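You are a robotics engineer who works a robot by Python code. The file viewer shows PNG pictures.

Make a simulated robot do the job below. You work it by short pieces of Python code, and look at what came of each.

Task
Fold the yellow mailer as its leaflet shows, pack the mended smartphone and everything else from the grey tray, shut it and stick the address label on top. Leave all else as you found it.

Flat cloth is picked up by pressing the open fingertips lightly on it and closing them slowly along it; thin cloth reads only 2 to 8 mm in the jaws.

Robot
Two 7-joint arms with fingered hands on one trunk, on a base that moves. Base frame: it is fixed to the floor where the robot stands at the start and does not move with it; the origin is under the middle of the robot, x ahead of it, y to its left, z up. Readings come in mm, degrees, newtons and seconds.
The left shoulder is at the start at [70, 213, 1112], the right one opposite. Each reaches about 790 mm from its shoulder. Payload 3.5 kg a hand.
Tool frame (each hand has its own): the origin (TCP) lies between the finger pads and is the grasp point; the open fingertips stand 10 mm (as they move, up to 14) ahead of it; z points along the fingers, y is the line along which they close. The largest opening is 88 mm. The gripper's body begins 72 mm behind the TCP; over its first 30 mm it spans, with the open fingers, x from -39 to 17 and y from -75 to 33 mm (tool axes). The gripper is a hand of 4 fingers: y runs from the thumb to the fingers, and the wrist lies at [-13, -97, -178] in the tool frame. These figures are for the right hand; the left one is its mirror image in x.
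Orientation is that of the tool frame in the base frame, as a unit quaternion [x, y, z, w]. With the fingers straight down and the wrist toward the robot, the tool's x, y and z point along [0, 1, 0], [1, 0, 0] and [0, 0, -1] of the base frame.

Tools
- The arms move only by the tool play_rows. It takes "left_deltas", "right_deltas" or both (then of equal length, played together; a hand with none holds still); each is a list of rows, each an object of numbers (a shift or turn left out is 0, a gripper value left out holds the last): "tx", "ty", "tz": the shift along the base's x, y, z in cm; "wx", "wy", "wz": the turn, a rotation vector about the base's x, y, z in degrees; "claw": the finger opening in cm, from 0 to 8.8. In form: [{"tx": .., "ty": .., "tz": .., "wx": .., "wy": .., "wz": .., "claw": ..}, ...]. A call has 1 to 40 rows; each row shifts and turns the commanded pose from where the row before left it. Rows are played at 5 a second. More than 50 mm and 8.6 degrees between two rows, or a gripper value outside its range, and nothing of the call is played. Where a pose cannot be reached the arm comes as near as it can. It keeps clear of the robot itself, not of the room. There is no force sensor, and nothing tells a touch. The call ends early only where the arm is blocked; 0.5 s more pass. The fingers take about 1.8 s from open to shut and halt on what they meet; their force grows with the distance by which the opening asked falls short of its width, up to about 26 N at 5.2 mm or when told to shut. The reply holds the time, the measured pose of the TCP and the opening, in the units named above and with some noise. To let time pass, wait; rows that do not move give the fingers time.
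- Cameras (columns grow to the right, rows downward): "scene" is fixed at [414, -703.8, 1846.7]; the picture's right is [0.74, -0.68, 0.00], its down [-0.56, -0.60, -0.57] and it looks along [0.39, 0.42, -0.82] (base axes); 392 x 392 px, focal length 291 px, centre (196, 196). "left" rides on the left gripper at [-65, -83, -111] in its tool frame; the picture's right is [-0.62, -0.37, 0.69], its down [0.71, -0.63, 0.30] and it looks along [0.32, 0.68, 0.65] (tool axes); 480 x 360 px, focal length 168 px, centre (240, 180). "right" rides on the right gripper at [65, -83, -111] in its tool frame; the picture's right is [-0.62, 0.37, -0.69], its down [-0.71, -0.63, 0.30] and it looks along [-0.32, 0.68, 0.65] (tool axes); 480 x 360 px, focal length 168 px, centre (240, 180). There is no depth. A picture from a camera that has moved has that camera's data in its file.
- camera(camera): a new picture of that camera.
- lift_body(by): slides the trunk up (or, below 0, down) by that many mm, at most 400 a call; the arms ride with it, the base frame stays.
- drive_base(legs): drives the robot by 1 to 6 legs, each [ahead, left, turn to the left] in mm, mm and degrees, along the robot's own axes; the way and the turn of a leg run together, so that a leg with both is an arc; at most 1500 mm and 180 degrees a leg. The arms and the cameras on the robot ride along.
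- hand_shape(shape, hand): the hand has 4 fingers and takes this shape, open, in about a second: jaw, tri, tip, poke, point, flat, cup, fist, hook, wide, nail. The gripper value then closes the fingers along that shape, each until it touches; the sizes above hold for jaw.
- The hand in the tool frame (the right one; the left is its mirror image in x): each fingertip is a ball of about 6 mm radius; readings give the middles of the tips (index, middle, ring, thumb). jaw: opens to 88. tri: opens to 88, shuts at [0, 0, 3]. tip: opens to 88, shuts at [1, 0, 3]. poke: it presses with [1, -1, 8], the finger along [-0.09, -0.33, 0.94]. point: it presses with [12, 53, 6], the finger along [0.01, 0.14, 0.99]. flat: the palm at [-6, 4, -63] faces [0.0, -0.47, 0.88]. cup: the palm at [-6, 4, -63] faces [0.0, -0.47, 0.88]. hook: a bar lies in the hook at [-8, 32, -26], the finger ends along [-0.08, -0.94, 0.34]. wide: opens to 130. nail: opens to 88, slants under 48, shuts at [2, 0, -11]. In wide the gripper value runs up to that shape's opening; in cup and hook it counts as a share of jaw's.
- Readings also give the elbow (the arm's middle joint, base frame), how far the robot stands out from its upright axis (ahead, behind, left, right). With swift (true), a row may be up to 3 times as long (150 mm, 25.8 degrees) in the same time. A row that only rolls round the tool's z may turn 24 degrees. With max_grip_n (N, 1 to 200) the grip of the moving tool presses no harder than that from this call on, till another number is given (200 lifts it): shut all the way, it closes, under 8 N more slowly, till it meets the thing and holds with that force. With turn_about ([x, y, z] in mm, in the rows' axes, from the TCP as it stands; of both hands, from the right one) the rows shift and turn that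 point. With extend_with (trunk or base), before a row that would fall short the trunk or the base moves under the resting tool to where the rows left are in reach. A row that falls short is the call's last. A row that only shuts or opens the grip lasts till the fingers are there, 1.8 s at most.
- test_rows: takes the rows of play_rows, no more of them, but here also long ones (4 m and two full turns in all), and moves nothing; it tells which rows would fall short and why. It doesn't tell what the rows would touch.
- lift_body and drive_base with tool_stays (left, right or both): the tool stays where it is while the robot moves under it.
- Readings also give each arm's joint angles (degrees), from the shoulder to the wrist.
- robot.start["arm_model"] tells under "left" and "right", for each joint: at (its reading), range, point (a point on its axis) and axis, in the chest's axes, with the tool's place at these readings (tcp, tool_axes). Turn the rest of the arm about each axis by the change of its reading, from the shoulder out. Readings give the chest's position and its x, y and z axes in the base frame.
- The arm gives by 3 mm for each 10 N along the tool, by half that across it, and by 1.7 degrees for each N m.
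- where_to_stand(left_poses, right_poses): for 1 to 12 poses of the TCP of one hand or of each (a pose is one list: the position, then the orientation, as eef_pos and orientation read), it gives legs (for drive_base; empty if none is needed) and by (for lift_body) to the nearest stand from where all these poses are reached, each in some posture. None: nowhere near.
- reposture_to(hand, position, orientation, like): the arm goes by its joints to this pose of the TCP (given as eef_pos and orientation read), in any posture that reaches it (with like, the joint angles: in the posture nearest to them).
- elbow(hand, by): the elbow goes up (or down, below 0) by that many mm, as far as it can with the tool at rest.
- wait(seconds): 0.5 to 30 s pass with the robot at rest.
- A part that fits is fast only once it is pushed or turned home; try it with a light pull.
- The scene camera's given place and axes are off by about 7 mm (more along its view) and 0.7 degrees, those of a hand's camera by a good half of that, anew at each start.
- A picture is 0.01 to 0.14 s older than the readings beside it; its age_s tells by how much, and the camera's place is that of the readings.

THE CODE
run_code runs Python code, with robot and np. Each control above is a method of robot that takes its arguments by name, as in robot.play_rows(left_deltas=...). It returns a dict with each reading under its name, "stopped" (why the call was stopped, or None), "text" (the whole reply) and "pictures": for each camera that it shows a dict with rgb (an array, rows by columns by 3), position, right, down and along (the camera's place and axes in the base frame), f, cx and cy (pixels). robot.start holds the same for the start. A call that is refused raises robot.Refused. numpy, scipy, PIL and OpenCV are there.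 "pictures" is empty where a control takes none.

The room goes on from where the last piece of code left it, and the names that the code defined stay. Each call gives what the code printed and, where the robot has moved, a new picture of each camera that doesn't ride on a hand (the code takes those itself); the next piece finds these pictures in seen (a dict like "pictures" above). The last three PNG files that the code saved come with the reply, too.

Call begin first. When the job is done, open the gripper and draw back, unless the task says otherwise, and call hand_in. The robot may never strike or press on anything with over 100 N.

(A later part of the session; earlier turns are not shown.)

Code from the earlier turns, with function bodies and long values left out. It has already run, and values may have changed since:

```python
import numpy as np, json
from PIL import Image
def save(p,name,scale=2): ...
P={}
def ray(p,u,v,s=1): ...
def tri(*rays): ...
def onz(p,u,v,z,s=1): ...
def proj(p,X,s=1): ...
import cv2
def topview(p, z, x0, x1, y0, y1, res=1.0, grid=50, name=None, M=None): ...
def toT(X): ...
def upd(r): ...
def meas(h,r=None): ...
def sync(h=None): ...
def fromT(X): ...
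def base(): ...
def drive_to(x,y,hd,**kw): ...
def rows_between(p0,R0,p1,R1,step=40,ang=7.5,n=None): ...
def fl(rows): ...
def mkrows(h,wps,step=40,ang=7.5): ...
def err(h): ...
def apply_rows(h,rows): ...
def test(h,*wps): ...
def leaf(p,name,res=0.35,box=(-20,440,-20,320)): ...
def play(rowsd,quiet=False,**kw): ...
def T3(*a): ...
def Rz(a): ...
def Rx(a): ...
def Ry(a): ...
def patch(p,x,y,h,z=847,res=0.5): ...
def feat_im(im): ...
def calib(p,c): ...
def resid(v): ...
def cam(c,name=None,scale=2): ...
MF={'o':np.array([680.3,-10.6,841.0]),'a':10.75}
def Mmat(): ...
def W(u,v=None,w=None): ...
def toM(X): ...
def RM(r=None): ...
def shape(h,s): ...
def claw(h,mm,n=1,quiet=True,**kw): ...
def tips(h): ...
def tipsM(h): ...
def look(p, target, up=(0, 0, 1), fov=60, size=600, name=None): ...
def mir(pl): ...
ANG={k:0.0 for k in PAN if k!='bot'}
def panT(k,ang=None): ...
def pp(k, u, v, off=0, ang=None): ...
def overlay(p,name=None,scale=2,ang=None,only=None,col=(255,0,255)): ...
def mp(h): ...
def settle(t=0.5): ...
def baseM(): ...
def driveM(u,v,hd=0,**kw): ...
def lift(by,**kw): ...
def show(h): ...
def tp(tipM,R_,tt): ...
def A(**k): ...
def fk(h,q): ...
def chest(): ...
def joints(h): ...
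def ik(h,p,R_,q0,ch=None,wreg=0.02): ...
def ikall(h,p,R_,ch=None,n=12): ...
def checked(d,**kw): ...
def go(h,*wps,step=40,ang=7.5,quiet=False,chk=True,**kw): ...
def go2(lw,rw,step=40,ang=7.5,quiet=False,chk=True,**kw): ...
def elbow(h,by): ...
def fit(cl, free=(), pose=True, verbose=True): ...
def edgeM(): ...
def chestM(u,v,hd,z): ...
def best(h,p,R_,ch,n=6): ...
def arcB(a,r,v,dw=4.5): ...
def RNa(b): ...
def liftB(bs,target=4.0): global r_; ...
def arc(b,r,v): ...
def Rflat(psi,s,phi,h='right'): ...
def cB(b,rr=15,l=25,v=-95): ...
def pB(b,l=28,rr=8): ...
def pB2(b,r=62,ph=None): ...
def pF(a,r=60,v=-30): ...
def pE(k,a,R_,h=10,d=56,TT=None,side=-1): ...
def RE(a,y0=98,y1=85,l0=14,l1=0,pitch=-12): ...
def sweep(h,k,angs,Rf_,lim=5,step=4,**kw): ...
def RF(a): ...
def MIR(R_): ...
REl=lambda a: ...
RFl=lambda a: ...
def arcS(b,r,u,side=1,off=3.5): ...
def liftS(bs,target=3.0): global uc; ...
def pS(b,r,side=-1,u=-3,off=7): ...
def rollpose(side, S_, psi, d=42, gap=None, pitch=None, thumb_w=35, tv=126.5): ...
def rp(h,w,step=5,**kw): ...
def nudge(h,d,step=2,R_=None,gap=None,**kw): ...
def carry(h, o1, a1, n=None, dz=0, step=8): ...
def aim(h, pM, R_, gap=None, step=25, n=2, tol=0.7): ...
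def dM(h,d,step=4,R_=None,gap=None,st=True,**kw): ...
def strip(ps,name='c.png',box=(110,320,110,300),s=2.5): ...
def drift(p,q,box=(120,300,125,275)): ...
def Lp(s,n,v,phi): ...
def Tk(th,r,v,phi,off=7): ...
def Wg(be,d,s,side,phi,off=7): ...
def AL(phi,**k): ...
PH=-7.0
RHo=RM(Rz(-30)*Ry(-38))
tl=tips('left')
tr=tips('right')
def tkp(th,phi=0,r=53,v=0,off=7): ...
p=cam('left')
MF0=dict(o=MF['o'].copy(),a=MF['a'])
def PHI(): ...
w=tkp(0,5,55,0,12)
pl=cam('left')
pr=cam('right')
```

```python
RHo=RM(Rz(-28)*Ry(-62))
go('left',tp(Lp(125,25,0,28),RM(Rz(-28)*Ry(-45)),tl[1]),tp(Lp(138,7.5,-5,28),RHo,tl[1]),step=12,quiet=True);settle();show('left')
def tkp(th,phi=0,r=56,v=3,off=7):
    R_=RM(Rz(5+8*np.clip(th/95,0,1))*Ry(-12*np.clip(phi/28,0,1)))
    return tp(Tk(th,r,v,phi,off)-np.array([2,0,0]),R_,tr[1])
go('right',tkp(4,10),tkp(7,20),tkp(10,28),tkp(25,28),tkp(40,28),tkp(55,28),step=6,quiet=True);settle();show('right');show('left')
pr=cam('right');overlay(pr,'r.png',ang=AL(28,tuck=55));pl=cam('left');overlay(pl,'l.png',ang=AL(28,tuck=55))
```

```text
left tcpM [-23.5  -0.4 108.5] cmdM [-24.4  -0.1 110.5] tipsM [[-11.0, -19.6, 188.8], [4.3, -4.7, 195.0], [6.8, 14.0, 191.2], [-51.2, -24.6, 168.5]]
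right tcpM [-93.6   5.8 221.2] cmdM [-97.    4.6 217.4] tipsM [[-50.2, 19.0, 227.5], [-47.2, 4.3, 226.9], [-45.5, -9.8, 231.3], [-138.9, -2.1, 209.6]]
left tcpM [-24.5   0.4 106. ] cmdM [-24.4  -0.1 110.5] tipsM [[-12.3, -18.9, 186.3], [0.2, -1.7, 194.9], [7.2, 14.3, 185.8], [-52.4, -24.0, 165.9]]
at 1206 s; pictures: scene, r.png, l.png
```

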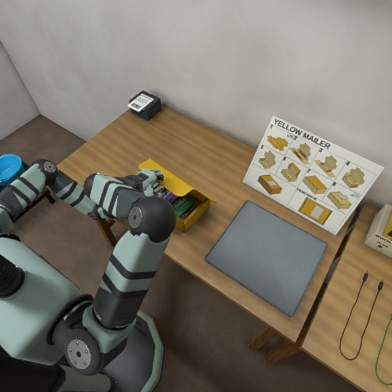

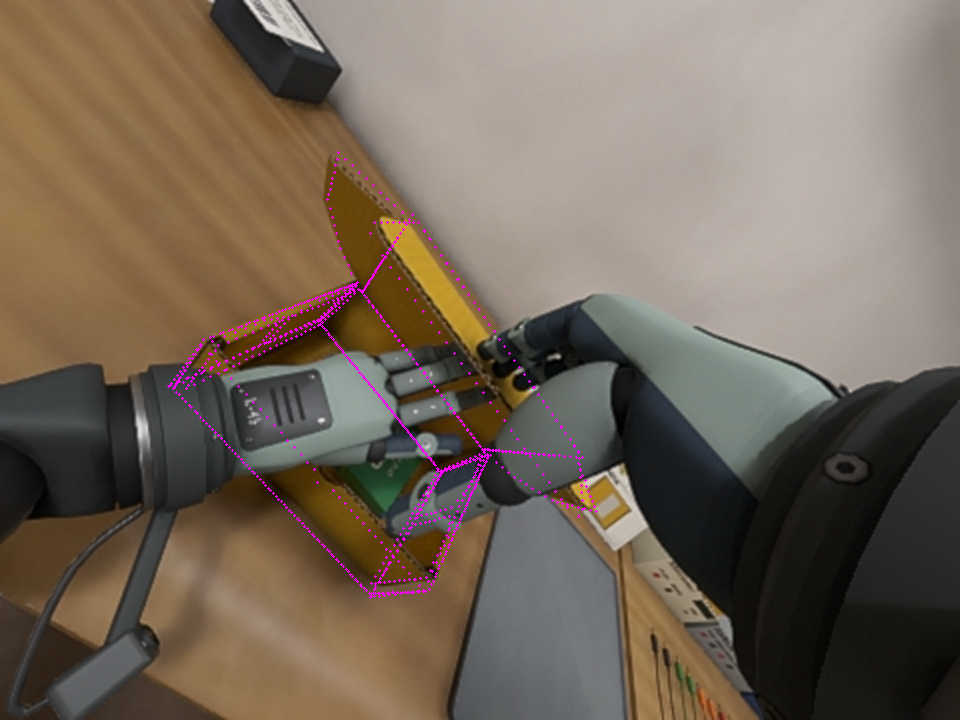

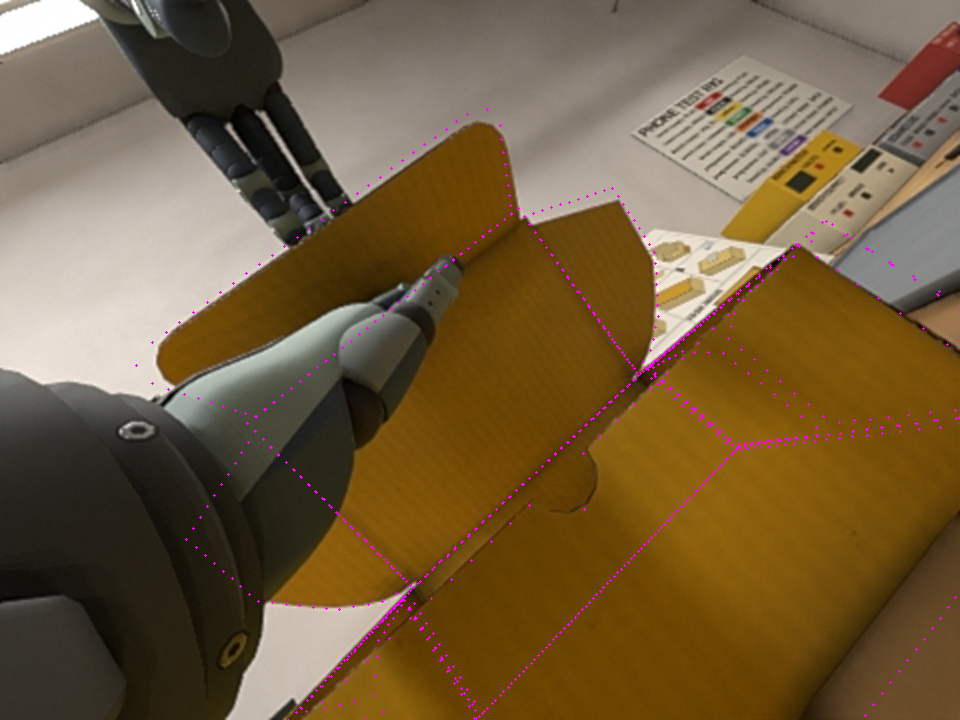

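```python
go('right',tkp(65,30,54),tkp(78,30,54),tkp(90,30,54),step=5,quiet=True);settle();show('right');show('left')
pr=cam('right');overlay(pr,'r.png',ang=AL(30,tuck=88));pl=cam('left');overlay(pl,'l.png',ang=AL(30,tuck=88))
```

```text
right tcpM [-95.3   3.5 184.3] cmdM [-97.1   2.2 180.1] tipsM [[-52.7, 18.8, 190.8], [-49.9, 4.4, 190.2], [-46.7, -9.6, 194.7], [-140.1, -6.7, 172.4]]
left tcpM [-23.2  -0.4 108.2] cmdM [-24.4  -0.1 110.5] tipsM [[-9.8, -18.1, 185.5], [4.9, -5.6, 193.0], [9.3, 13.1, 187.4], [-51.1, -24.7, 168.1]]
at 1209 s; pictures: scene, r.png, l.png
```

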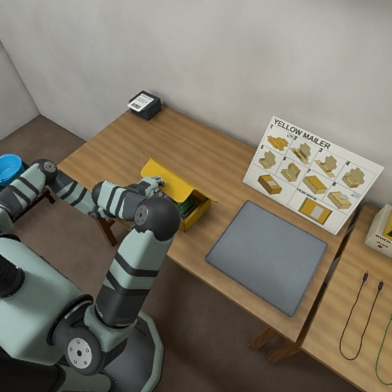

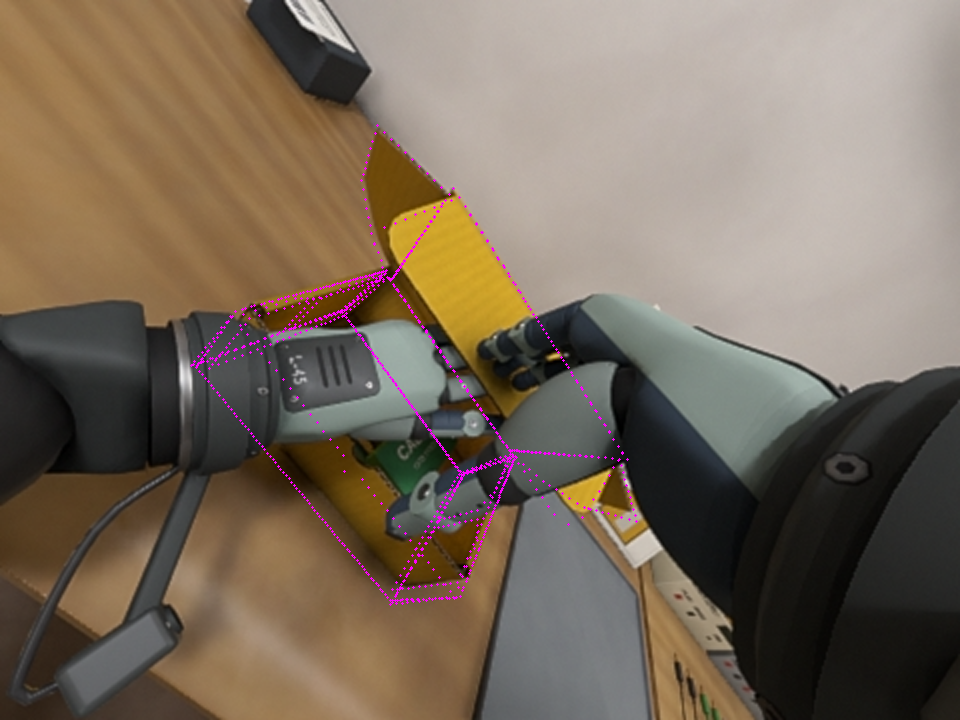

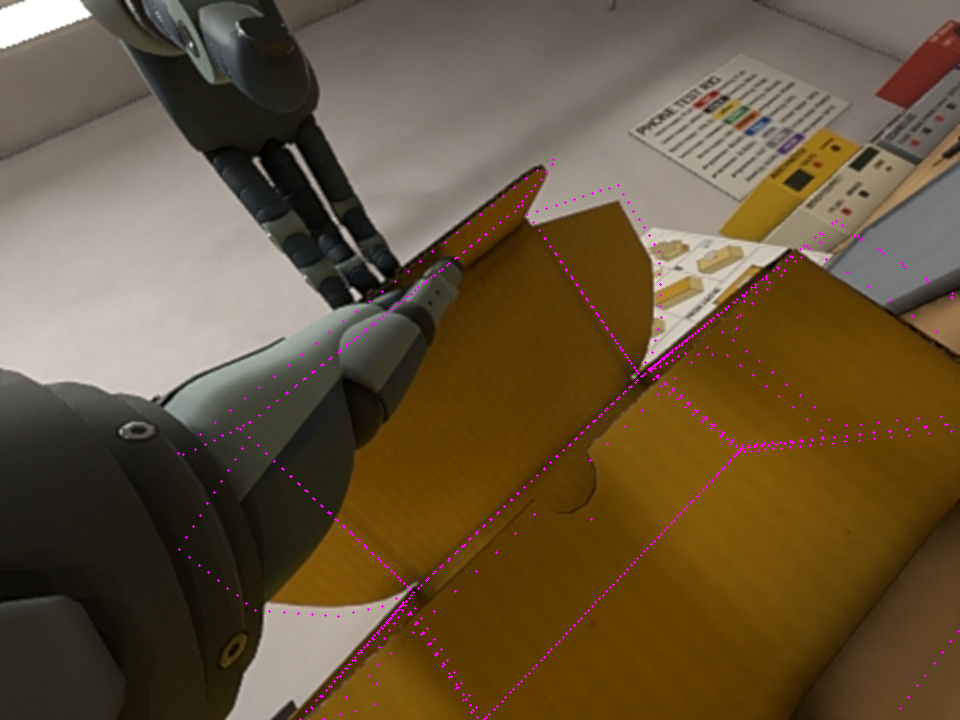

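```python
go('right',tkp(102,30,54),step=4,quiet=True);settle();show('right');show('left')
pr=cam('right');overlay(pr,'r0.png',ang=AL(30,tuck=98))
go('right',tkp(80,25,54),tkp(65,12,54),tkp(55,0,54,off=25),step=10,quiet=True)
go('left',tp(Lp(135,110,60,28),RM(Rz(-35)*Ry(-45)),tl[1]),step=20,quiet=True)
go2([(W(-130,200,200),RM(Rz(-50)*Ry(-10)))],[(W(-90,-100,320),RM(Rz(30)*Ry(-10))),(W(-130,-210,230),RM(Rz(50)*Ry(-10)))],step=30,quiet=True);settle()
pr=cam('right');overlay(pr,'r.png',ang=AL(0,tuck=63));pl=cam('left');overlay(pl,'l.png',ang=AL(0,tuck=63))
```

```text
right tcpM [-91.    5.5 178.7] cmdM [-91.6   1.9 170.1] tipsM [[-48.7, 21.4, 186.1], [-46.9, 6.3, 186.3], [-42.3, -7.0, 190.0], [-135.4, -5.2, 166.0]]
left tcpM [-22.2   0.2 102.9] cmdM [-24.4  -0.1 110.5] tipsM [[-7.5, -17.9, 178.1], [4.9, -4.3, 193.1], [9.5, 13.9, 182.6], [-49.1, -24.6, 163.0]]
at 1220 s; pictures: scene, r0.png, r.png, l.png
```

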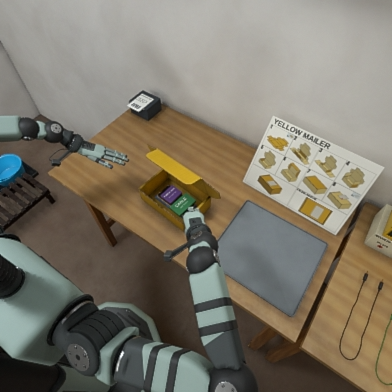

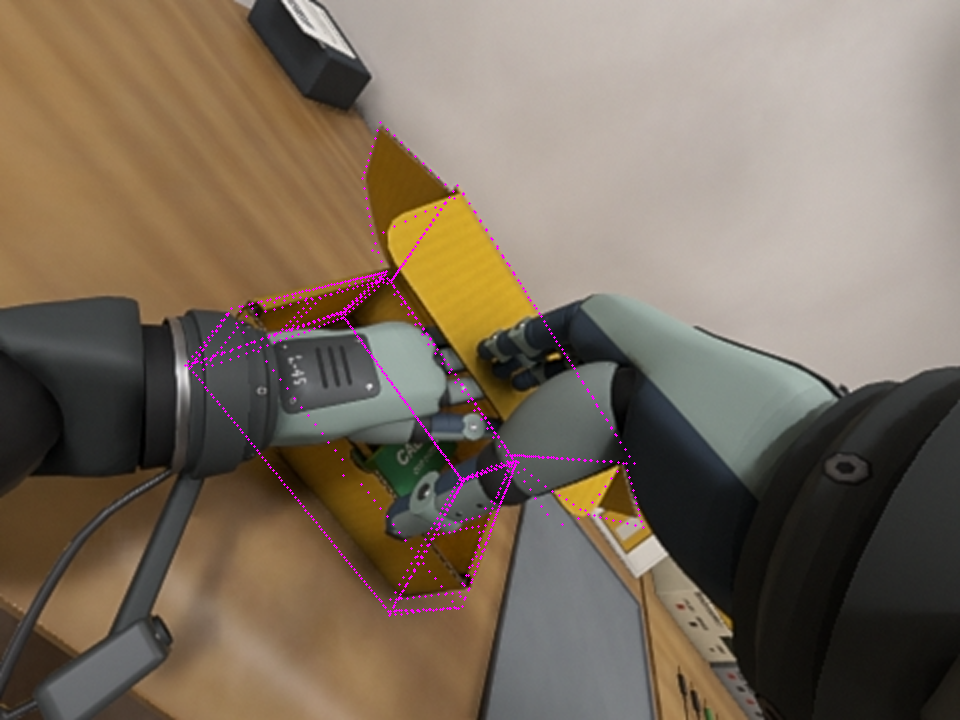

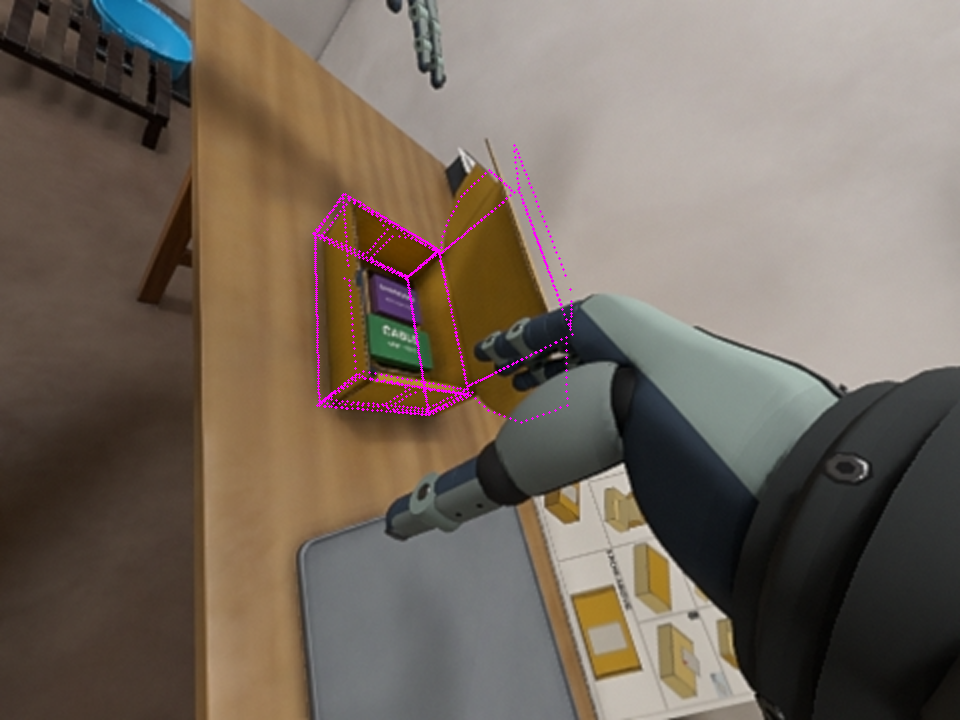

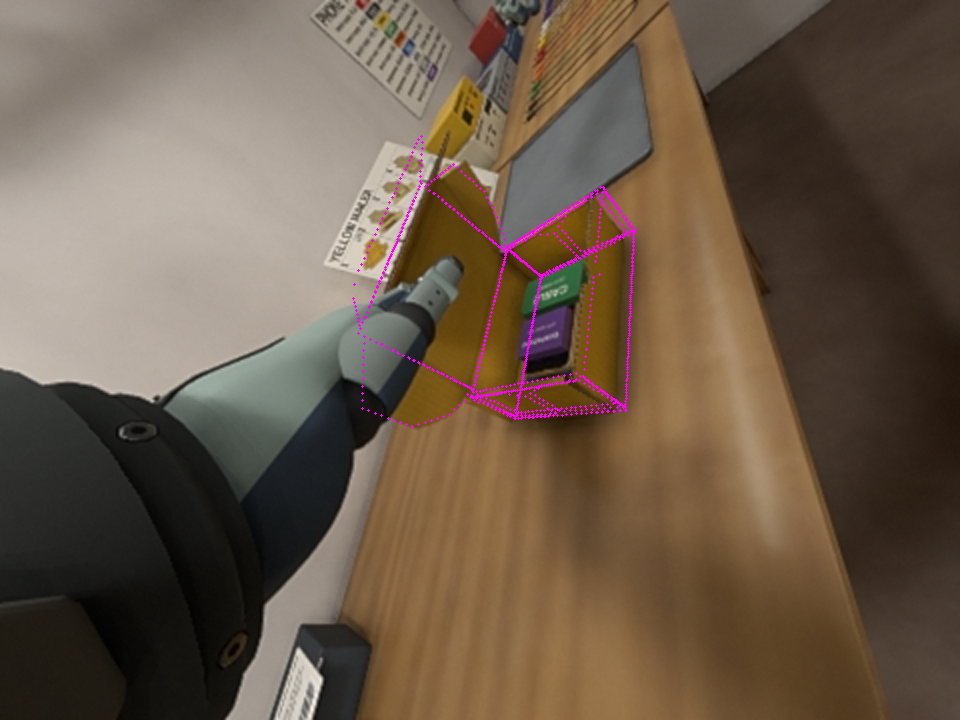

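```python
def crop(p,x0,y0,x1,y1,name,s=5):
    # coordinates in 2x pixels
    im=np.asarray(p['rgb'])[y0//2:y1//2,x0//2:x1//2].astype(np.uint8);Image.fromarray(cv2.resize(im,None,fx=s,fy=s,interpolation=cv2.INTER_CUBIC)).save(name)
crop(pr,280,110,620,450,'r.png',6);crop(pl,330,100,670,440,'l.png',6)
```

```text
at 1220 s; pictures: r.png, l.png
```

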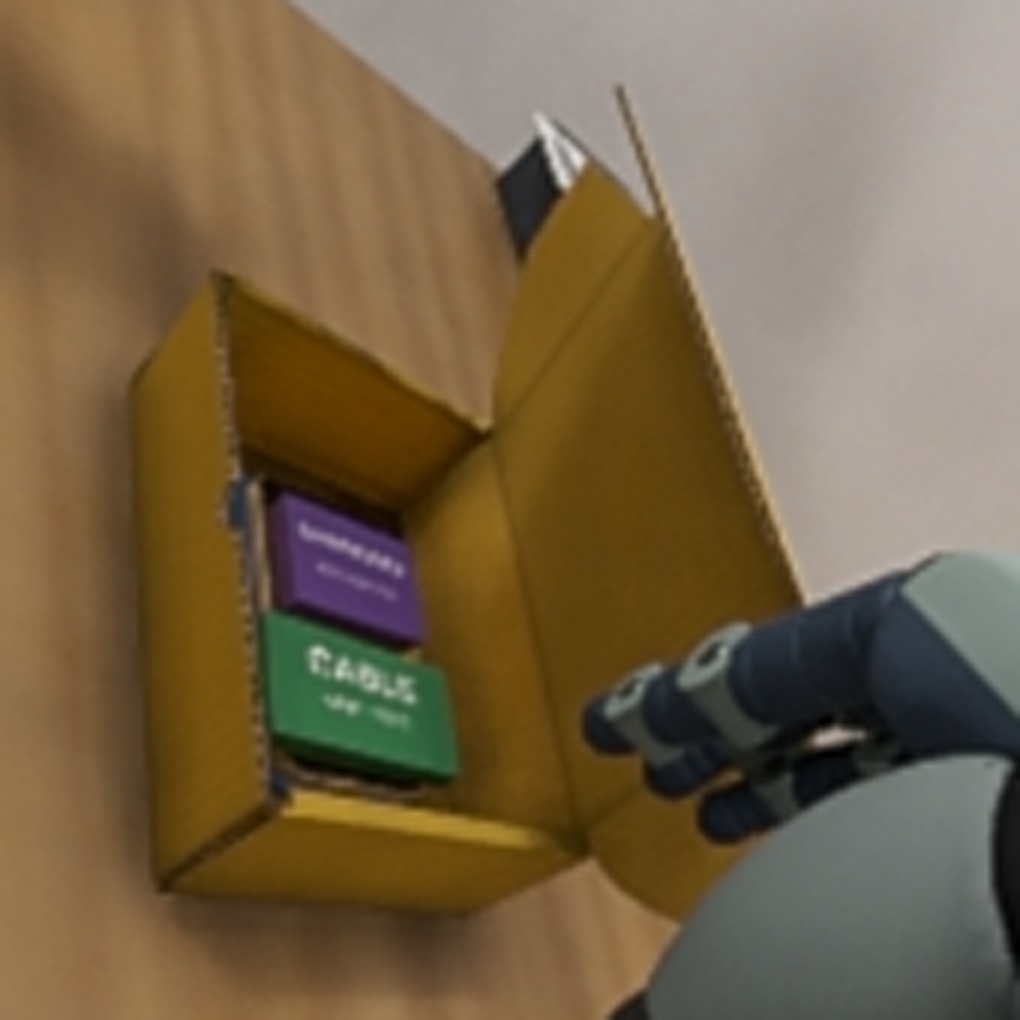

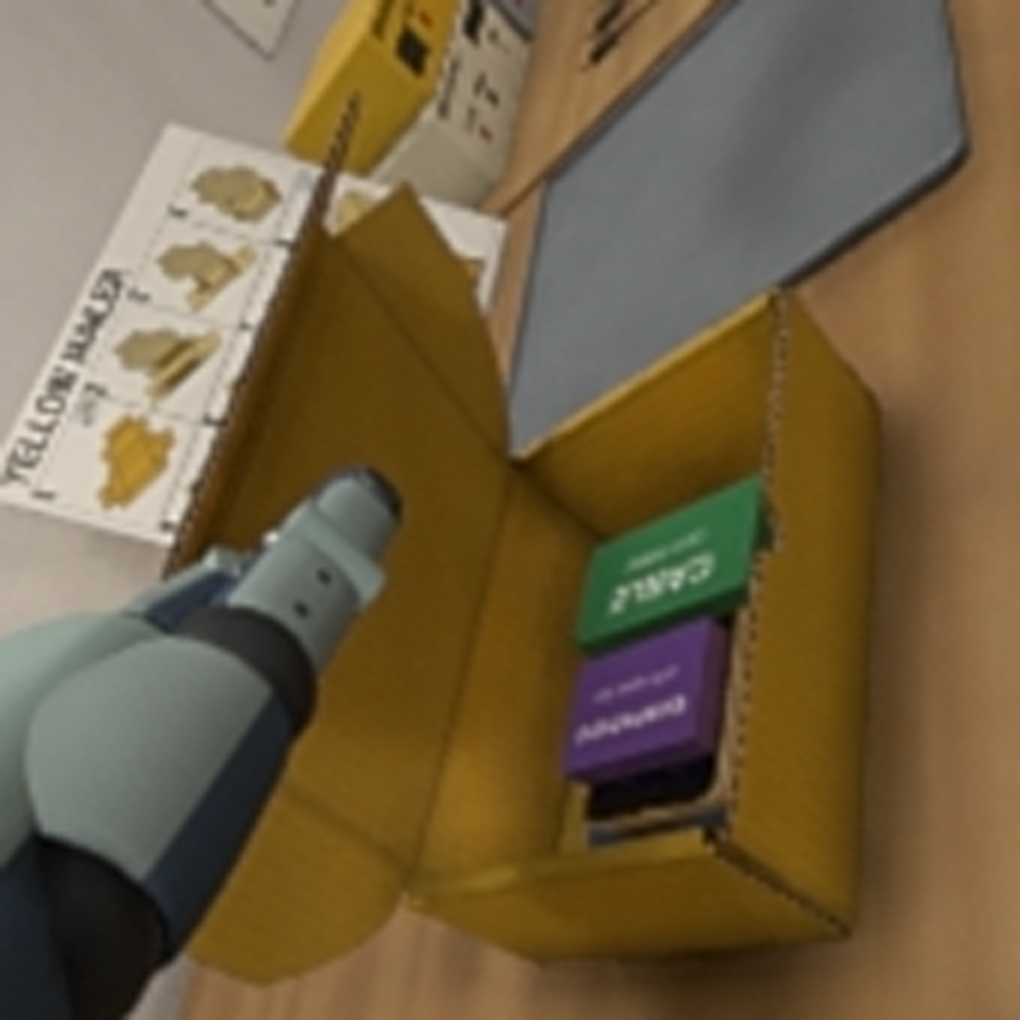

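```python
cr=lambda x,y,*k:(pr,280+x/3,110+y/3,2,*k);cl_=lambda x,y,*k:(pl,330+x/3,100+y/3,2,*k)
ANG['tuck']=70.;ANG['lid']=5.
fit([cr(216,272,'F',-153,116.5),cr(274,797,'F',-153,-116.5),cr(160,892,'SR',-77.5,-119),cr(132,385,'SL',-77.5,119),cr(588,853,'SR',78,-196),cr(618,87,'tuck',374,89),cr(592,162,'wL',273,175),
 cl_(784,289,'F',-153,-116.5),cl_(724,838,'F',-153,116.5),cl_(853,935,'SL',-77.5,119),cl_(880,405,'SR',-77.5,-119),cl_(405,900,'SL',78,196),cl_(409,183,'wR',273,-175),cl_(358,95,'tuck',374,-89),cl_(262,983,'wL',217,175)],free=['F','lid','tuck'])
print(PHI(),baseM(),toT(MF['o']))
```

```text
MF {'o': array([ 792.6, -173.2,  841. ]), 'a': np.float64(7.2343745220797055)} {'F': 86.2, 'lid': 14.8, 'tuck': 57.0} res px [ 0.4 -0.3 -0.3  0.6 -0.5 -0.3 -0.2 -0.3  1.   0.5 -0.4 -0.1  0.4 -0.6 -0.  -0.4 -0.2 -0.1  0.  -0.2  0.   0.2 -0.9  0.2 -1.7 -0.7  0.1 -0.8 -0.6
  0.6]
15.873689164166535 (array([-601.9,  -56.6]), np.float64(5.865625477920294)) [ 736.9 -339.4  841. ]
at 1220 s; pictures: none, as the robot has not moved
```

```python
go2([(W(-200,200,200),RM(Rz(-45)*Ry(-10)))],[(W(-200,-260,200),RM(Rz(55)*Ry(-10)))],quiet=True)
driveM(-508,0,0);show('left');show('right');print(toT(np.array([*base()[:2],0])))
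RHo=RM(Rz(-35)*Ry(-35))
go('left',tp(Lp(120,60,50,16),RHo,tl[1]),tp(Lp(120,14,5,16),RHo,tl[1]),step=20,quiet=True)
go('left',*[tp(Lp(120,8,0,f),RHo,tl[1]) for f in (10,0,-10,-22)],step=8,quiet=True);settle();show('left')
pr=cam('right');overlay(pr,'r0.png',ang=AL(-22))
go('left',tp(Lp(120,8,0,0),RHo,tl[1]),tp(Lp(115,40,20,16),RHo,tl[1]),step=12,quiet=True);settle()
pr=cam('right');overlay(pr,'r.png',ang=AL(-8));pl=cam('left');overlay(pl,'l.png',ang=AL(-8))
```

```text
base [ 291.2 -235.5    7.2] None
baseM (array([-505.2,    1.4]), np.float64(-0.03437452207970537))
left tcpM [-78.5 213.6 201.9] cmdM [-78.5 213.6 201.9] tipsM [[-38.5, 148.8, 237.5], [-19.0, 153.2, 235.0], [-10.2, 171.4, 233.7], [-80.6, 161.5, 249.2]]
right tcpM [-125.4 -241.2  204.6] cmdM [-125.4 -241.2  204.6] tipsM [[-100.8, -205.3, 208.6], [-87.3, -213.4, 209.7], [-78.1, -222.6, 212.8], [-155.7, -276.4, 195.0]]
[ 233.9 -292.4    0. ]
left tcpM [ 55.1  29.6 129.6] cmdM [ 55.6  29.1 128.1] tipsM [[93.4, -9.0, 193.7], [111.1, 0.4, 195.1], [115.9, 20.3, 195.0], [48.2, -7.5, 189.0]]
at 1235 s; pictures: scene, r0.png, r.png, l.png
```

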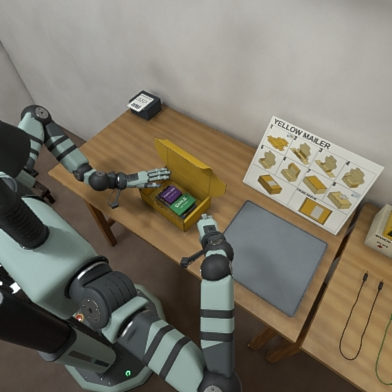

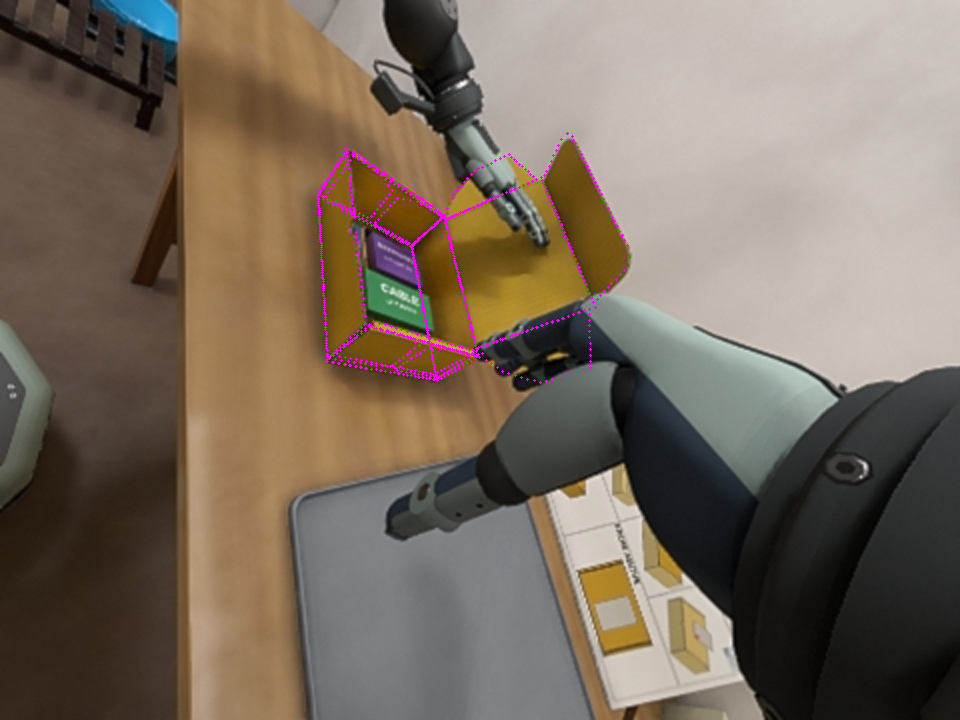

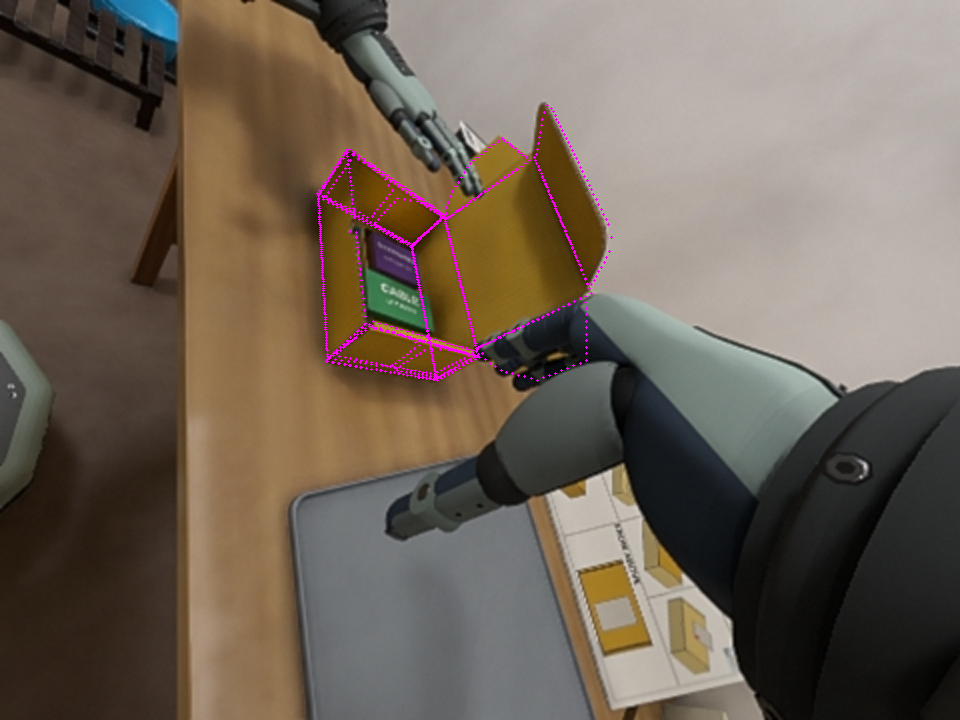

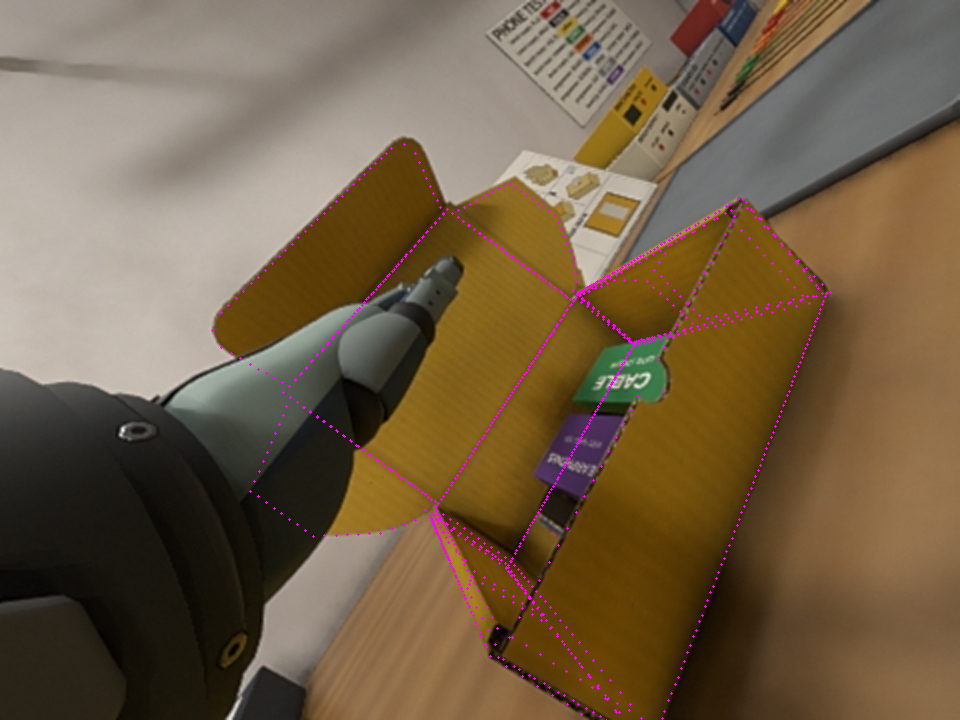

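```python
ANG['lid']=-8+90-ANG['B']
RHd=RM(Rz(-35)*Ry(-8))
go('left',(W(-40,70,135),RM(Rz(-35)*Ry(-20))),step=25,quiet=True)
shape('left','jaw');claw('left',8);settle()
go('left',(W(-5,25,110),RHd),step=20,quiet=True)
aim('left',(3,22,58),RHd,step=15)
for i in range(5):
    dM('left',(0,0,-8 if i==0 else -2.5));print('   ',err('left')[0])
shape('right','point');settle();tr=tips('right');print(tr)
pr=cam('right');overlay(pr,'r.png')
```

```text
left tcpM [ 2.9 22.4 58.1] cmdM [ 3.6 21.7 58.9] tipsM [[8.4, 12.5, 56.4], [17.1, 23.6, 56.7], [25.3, 35.0, 59.5], [-4.7, 28.1, 54.2]]
left tcp [ 3.6 23.2 51.7] tips [[9.1, 13.3, 50.0], [17.8, 24.4, 50.4], [26.0, 35.8, 53.1], [-3.6, 29.2, 48.1]] gap 9.1
    [-0.2  1.5  0.8]
left tcp [ 3.  22.5 52.2] tips [[8.5, 12.5, 50.6], [17.2, 23.6, 50.9], [25.4, 35.1, 53.6], [-4.5, 28.3, 48.4]] gap 9.1
    [-0.7  0.7  3.8]
left tcp [ 4.7 22.5 53. ] tips [[10.2, 12.5, 51.4], [18.9, 23.6, 51.7], [27.1, 35.1, 54.4], [-2.8, 28.3, 49.2]] gap 8.9
    [1.  0.9 7.1]
left tcp [ 5.1 22.7 53. ] tips [[10.7, 12.8, 51.4], [19.4, 23.9, 51.7], [27.5, 35.4, 54.4], [-2.3, 28.6, 49.2]] gap 9.2
    [1.4 1.2 9.6]
left tcp [ 6.5 21.2 51.4] tips [[12.1, 11.3, 49.8], [20.8, 22.4, 50.1], [28.9, 33.9, 52.9], [-0.9, 27.1, 47.5]] gap 9.2
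    [ 3.  -0.1 10.5]
[[ 12.3  53.1   0.4]
 [ -8.1  -6.5 -47.9]
 [-21.4  -8.4 -52.1]
 [ 15.1  26.  -22.6]]
at 1252 s; pictures: scene, r.png
```

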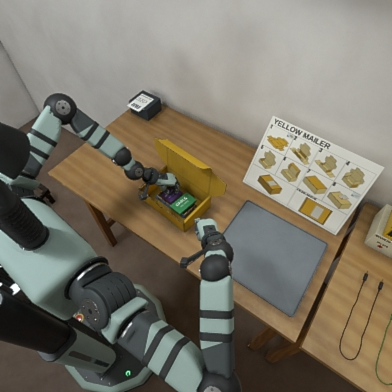

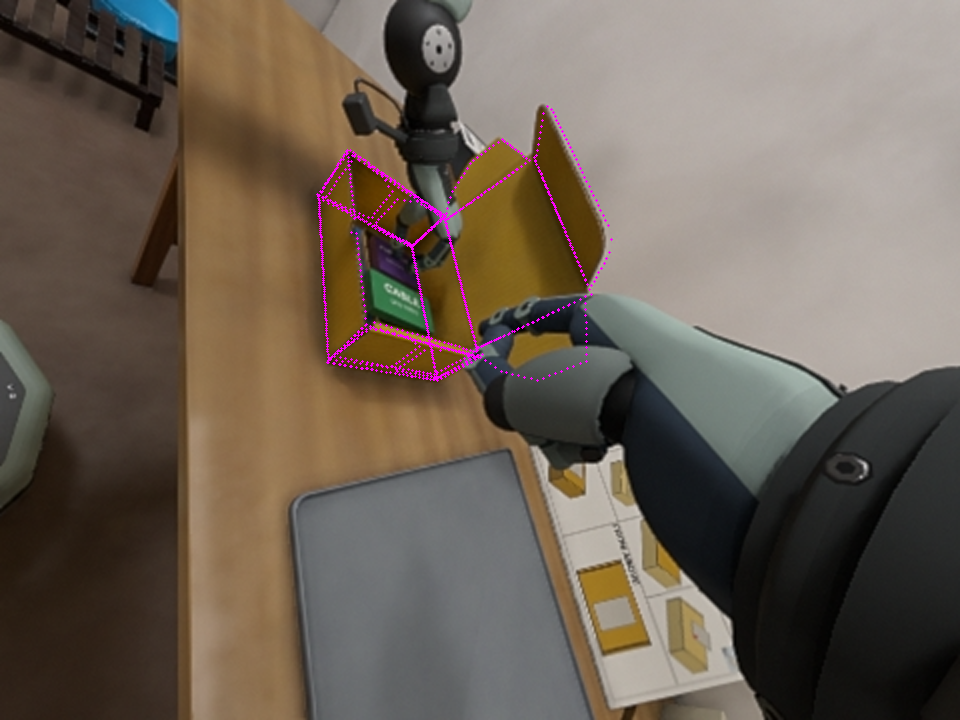

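```python
dM('left',(0,0,6.5));print(err('left'))
def phib(be,f=1.0): 
    m=be if be<20 else 20+0.2*(be-20)
    return -8+f*max(0.64*m*1.44*np.cos(np.radians(be)),-5)
def wgp(side,be,tt,d=50,s=72,off=7,phi=None,yaw=80):
    R_=RM(Rz(-side*yaw)*Ry(-40))
    return tp(Wg(be,d,s,side,phib(be) if phi is None else phi,off),R_,tt)
w0=wgp(-1,0,tr[0],off=16);w1=wgp(-1,0,tr[0],d=110,off=16)
go('right',(W(-20,-300,170),RM(Rz(75)*Ry(-30))),w1,step=25,quiet=True);go('right',w0,step=12,quiet=True);settle();show('right')
go('right',*[wgp(-1,b,tr[0]) for b in (0,10,20,30,45,60)],step=6,quiet=True);settle();show('right');print(phib(60),err('left'))
pl=cam('left');overlay(pl,'l.png',ang=AL(phib(60),wR=60));pr=cam('right');overlay(pr,'r.png',ang=AL(phib(60),wR=60))
```

```text
left tcp [ 5.2 21.  53.1] tips [[10.7, 11.0, 51.4], [19.4, 22.1, 51.8], [27.6, 33.6, 54.6], [-4.4, 26.6, 48.7]] gap 9.8
(array([ 1.7, -0.5,  5.7]), array([-0. , -0.3, -0. ]))
right tcpM [ 105.7 -199.9  110.6] cmdM [ 106.  -200.4  113.7] tipsM [[100.7, -157.3, 144.3], [107.6, -236.4, 143.2], [119.9, -242.5, 146.3], [91.7, -192.9, 144.3]]
right tcpM [  35.9 -183.7  110.9] cmdM [  34.3 -181.5  113. ] tipsM [[32.7, -142.3, 144.7], [37.5, -220.5, 143.2], [49.8, -226.8, 146.2], [22.5, -176.8, 145.5]]
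4.902400000000004 (array([ 0.8, -1.1,  6.2]), array([-0.2, -0.2, -0.1]))
at 1263 s; pictures: scene, l.png, r.png
```

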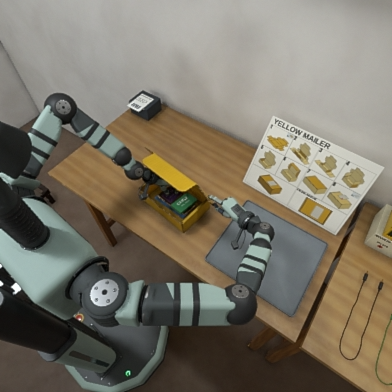

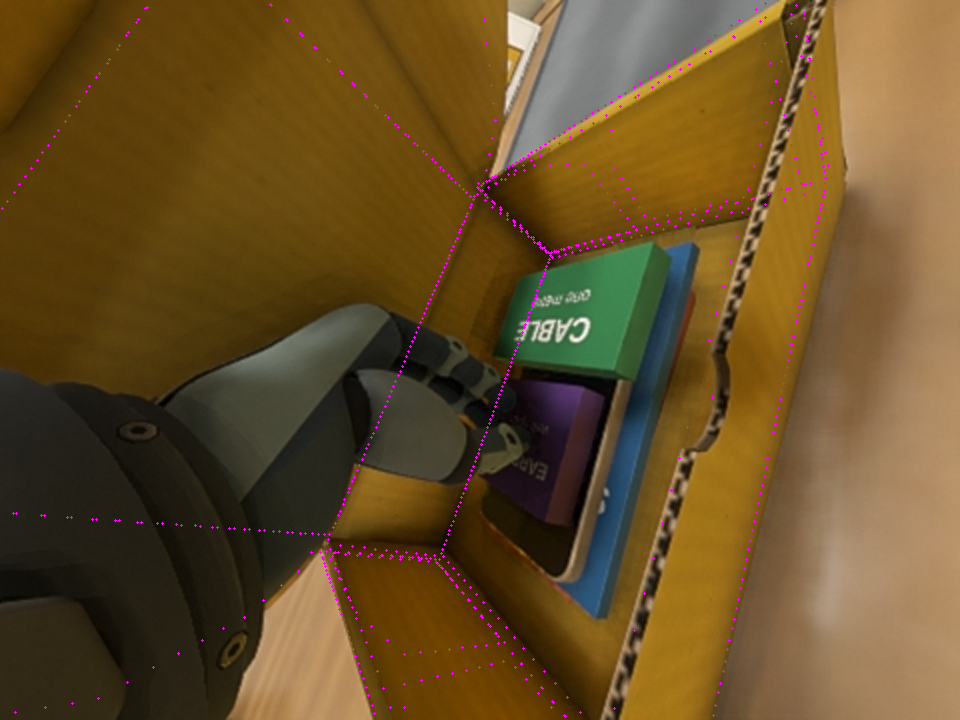

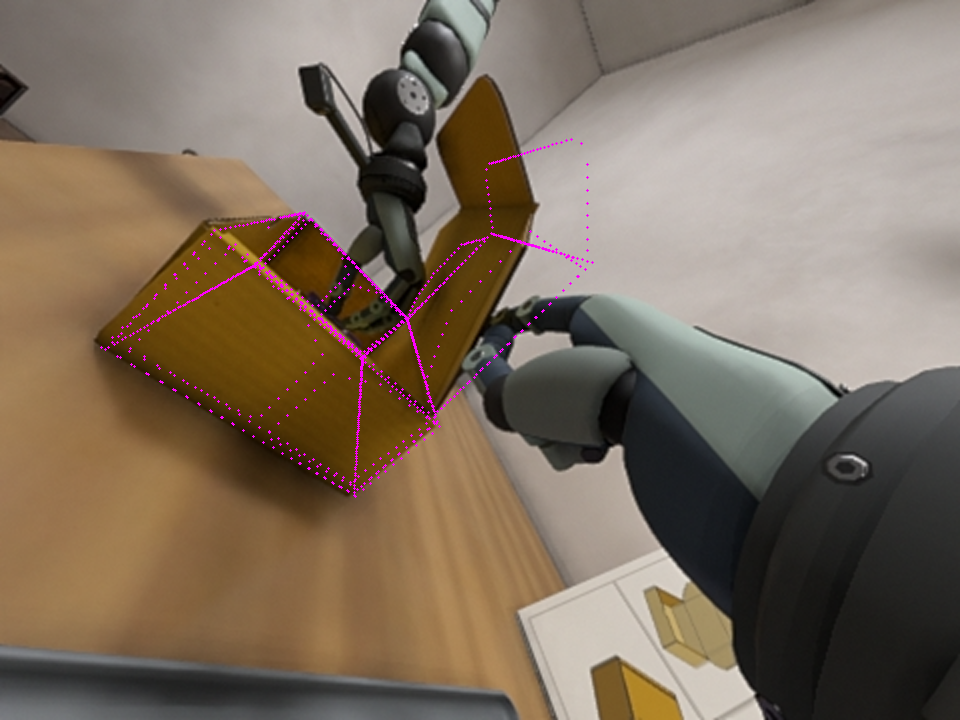

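```python
go('right',wgp(-1,10,tr[0],phi=10),wgp(-1,0,tr[0],off=16,phi=0),wgp(-1,0,tr[0],d=110,off=16,phi=0),step=12,quiet=True)
go('right',tp((-20,-215,185),RM(Rz(55)*Ry(-35)),tr[0]),step=25,quiet=True);settle()
pr=cam('right');overlay(pr,'r.png',ang=AL(8,wR=5));pl=cam('left');overlay(pl,'l.png',ang=AL(8,wR=5))
```

```text
at 1268 s; pictures: scene, r.png, l.png
```

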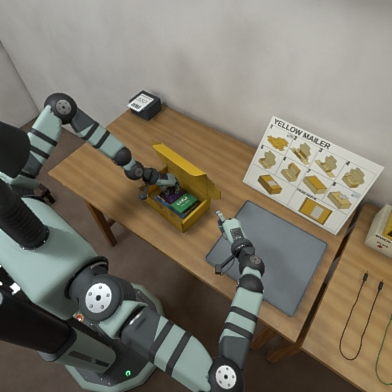

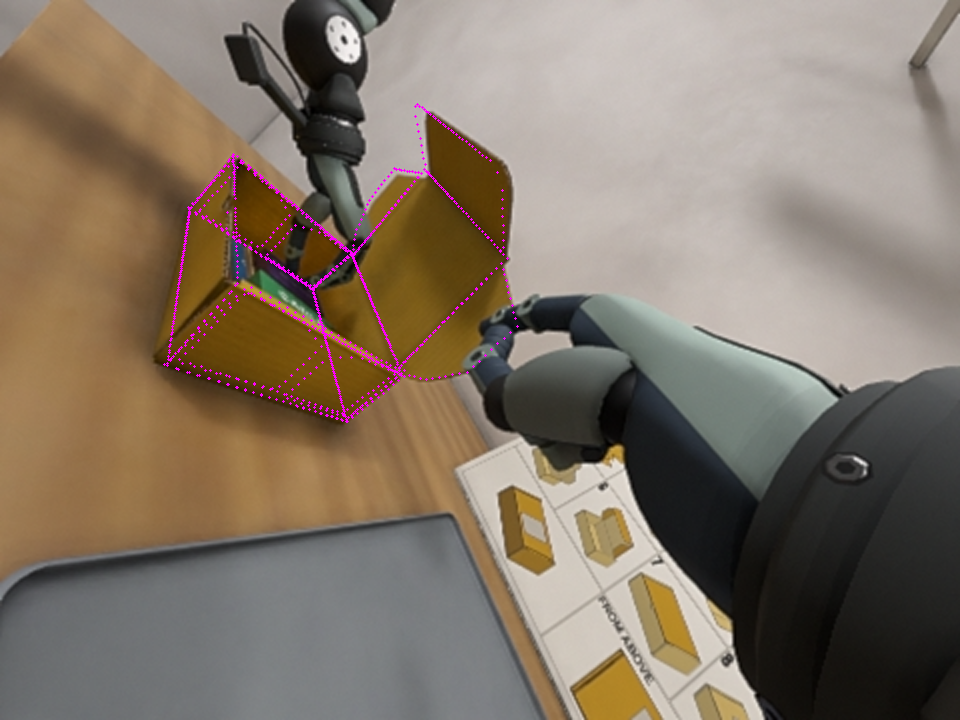

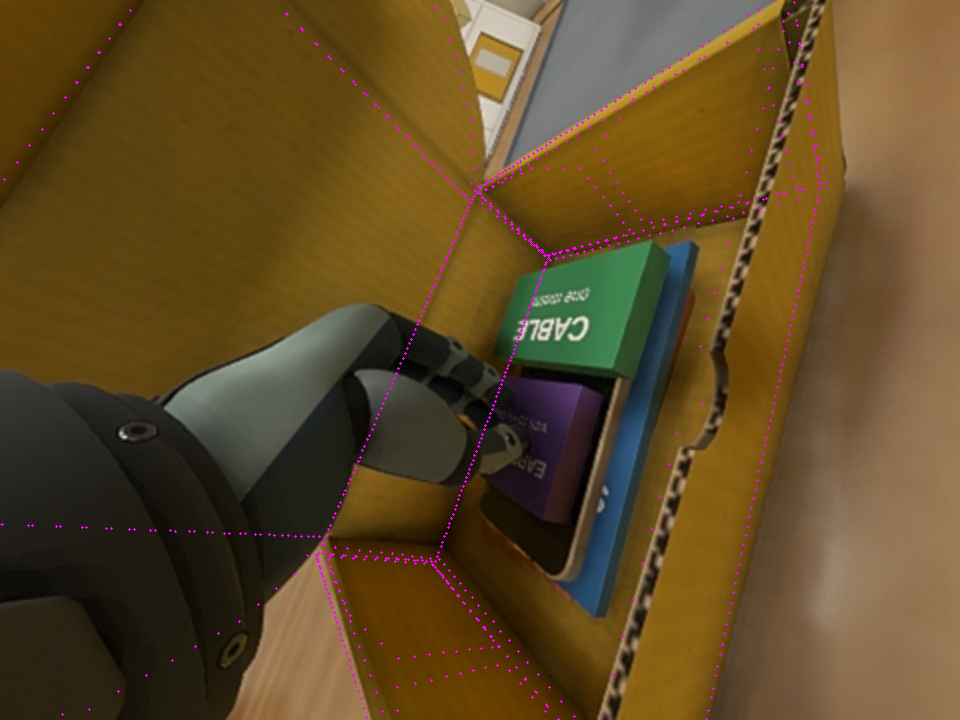

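```python
ANG['lid']=7.;ANG['wR']=5.
fit([(pr,236,155,2,'F',-153,116.5),(pr,190,208,2,'SL',-77.5,119),(pr,156,358,2,'SR',-77.5,-119),(pr,346,420,2,'SR',78,-119),(pr,402,373,2,'SR',78,-196),(pr,228,281,2,'F',-153,-116.5),(pr,398,175,2,'wL',273,175),(pr,508,259,2,'lid',302.5,-108),(pl,328,536,2,'B',154,114),(pl,484,186,2,'B',154,-114),(pl,826,5,2,'F',-153,-116.5)][:-1],free=['lid'])
print(PHI());show('left')
Rb=RM(Rz(50)*Ry(-35))
go('right',tp(Lp(105,45,-125,8),Rb,tr[0]),tp(Lp(105,14,-85,8),Rb,tr[0]),step=15,quiet=True)
go('right',*[tp(Lp(105,7,-85,f),Rb,tr[0]) for f in (5,-5,-15,-25)],step=8,quiet=True);settle();show('right')
go('right',tp(Lp(105,7,-85,-5),Rb,tr[0]),tp((30,-130,185),Rb,tr[0]),tp((0,-215,185),Rb,tr[0]),step=15,quiet=True);settle()
pr=cam('right');overlay(pr,'r.png',ang=AL(-11,wR=5))
```

```text
MF {'o': array([ 791. , -175.6,  841. ]), 'a': np.float64(5.36145221533575)} {'lid': 5.6} res px [-0.1  0.6  0.4  0.5 -1.2  1.6 -0.8  2.  -0.2  2.5  0.2 -1.5  0.3 -0.7  0.5 -0.1 -2.2  1.  -1.2 -0.1]
6.675049420478388
left tcpM [ 4.8 23.5 52.4] cmdM [ 4.6 24.  47.4] tipsM [[10.6, 13.7, 50.7], [19.0, 25.1, 51.1], [26.8, 36.9, 53.8], [-3.5, 28.3, 49.2]]
right tcpM [  94.4 -126.2  143.6] cmdM [  94.4 -126.4  146.5] tipsM [[113.7, -85.3, 173.3], [79.6, -156.5, 179.2], [87.4, -167.8, 182.6], [88.1, -111.1, 177.5]]
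at 1278 s; pictures: scene, r.png
```

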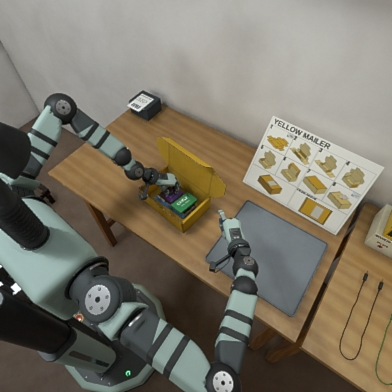

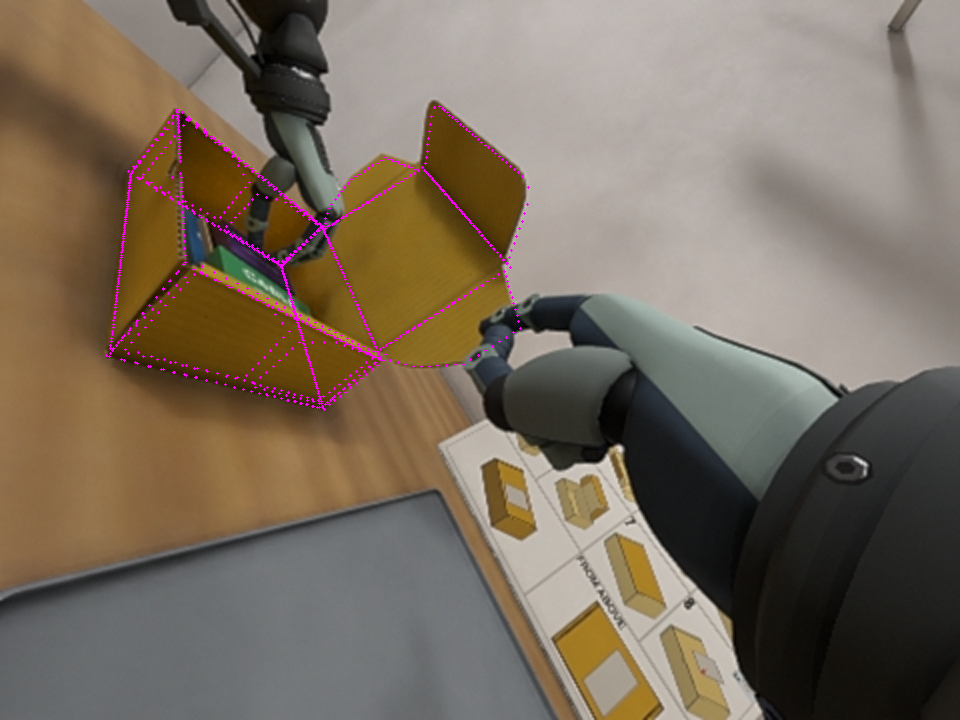

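```python
PH0=-11
def phib(be,f=1.0): 
    m=be if be<20 else 20+0.2*(be-20)
    return PH0+f*max(0.6*m*1.1*np.cos(np.radians(be)),-6)
def wgp(side,be,tt,d=55,s=62,off=7,phi=None,yaw=80):
    R_=RM(Rz(-side*yaw)*Ry(-40))
    return tp(Wg(be,d,s,side,phib(be) if phi is None else phi,off),R_,tt)
go('right',wgp(-1,0,tr[0],d=115,off=16,phi=PH0),step=25,quiet=True);go('right',wgp(-1,0,tr[0],off=16),step=12,quiet=True)
go('right',*[wgp(-1,b,tr[0]) for b in (0,10,20,30,40)],step=6,quiet=True);settle();show('right');print(phib(40),err('left'))
pl=cam('left');overlay(pl,'l.png',ang=AL(phib(40),wR=40));pr=cam('right');overlay(pr,'r.png',ang=AL(phib(40),wR=40))
```

```text
right tcpM [  49.6 -197.4  103.9] cmdM [  48.9 -197.1  106.1] tipsM [[44.7, -155.5, 138.2], [51.5, -234.0, 136.4], [63.8, -240.2, 139.5], [36.2, -190.4, 138.4]]
1.1341439790046124 (array([ 1.3, -1.3,  4.4]), array([-0.1, -0.3, -0. ]))
at 1285 s; pictures: scene, l.png, r.png
```

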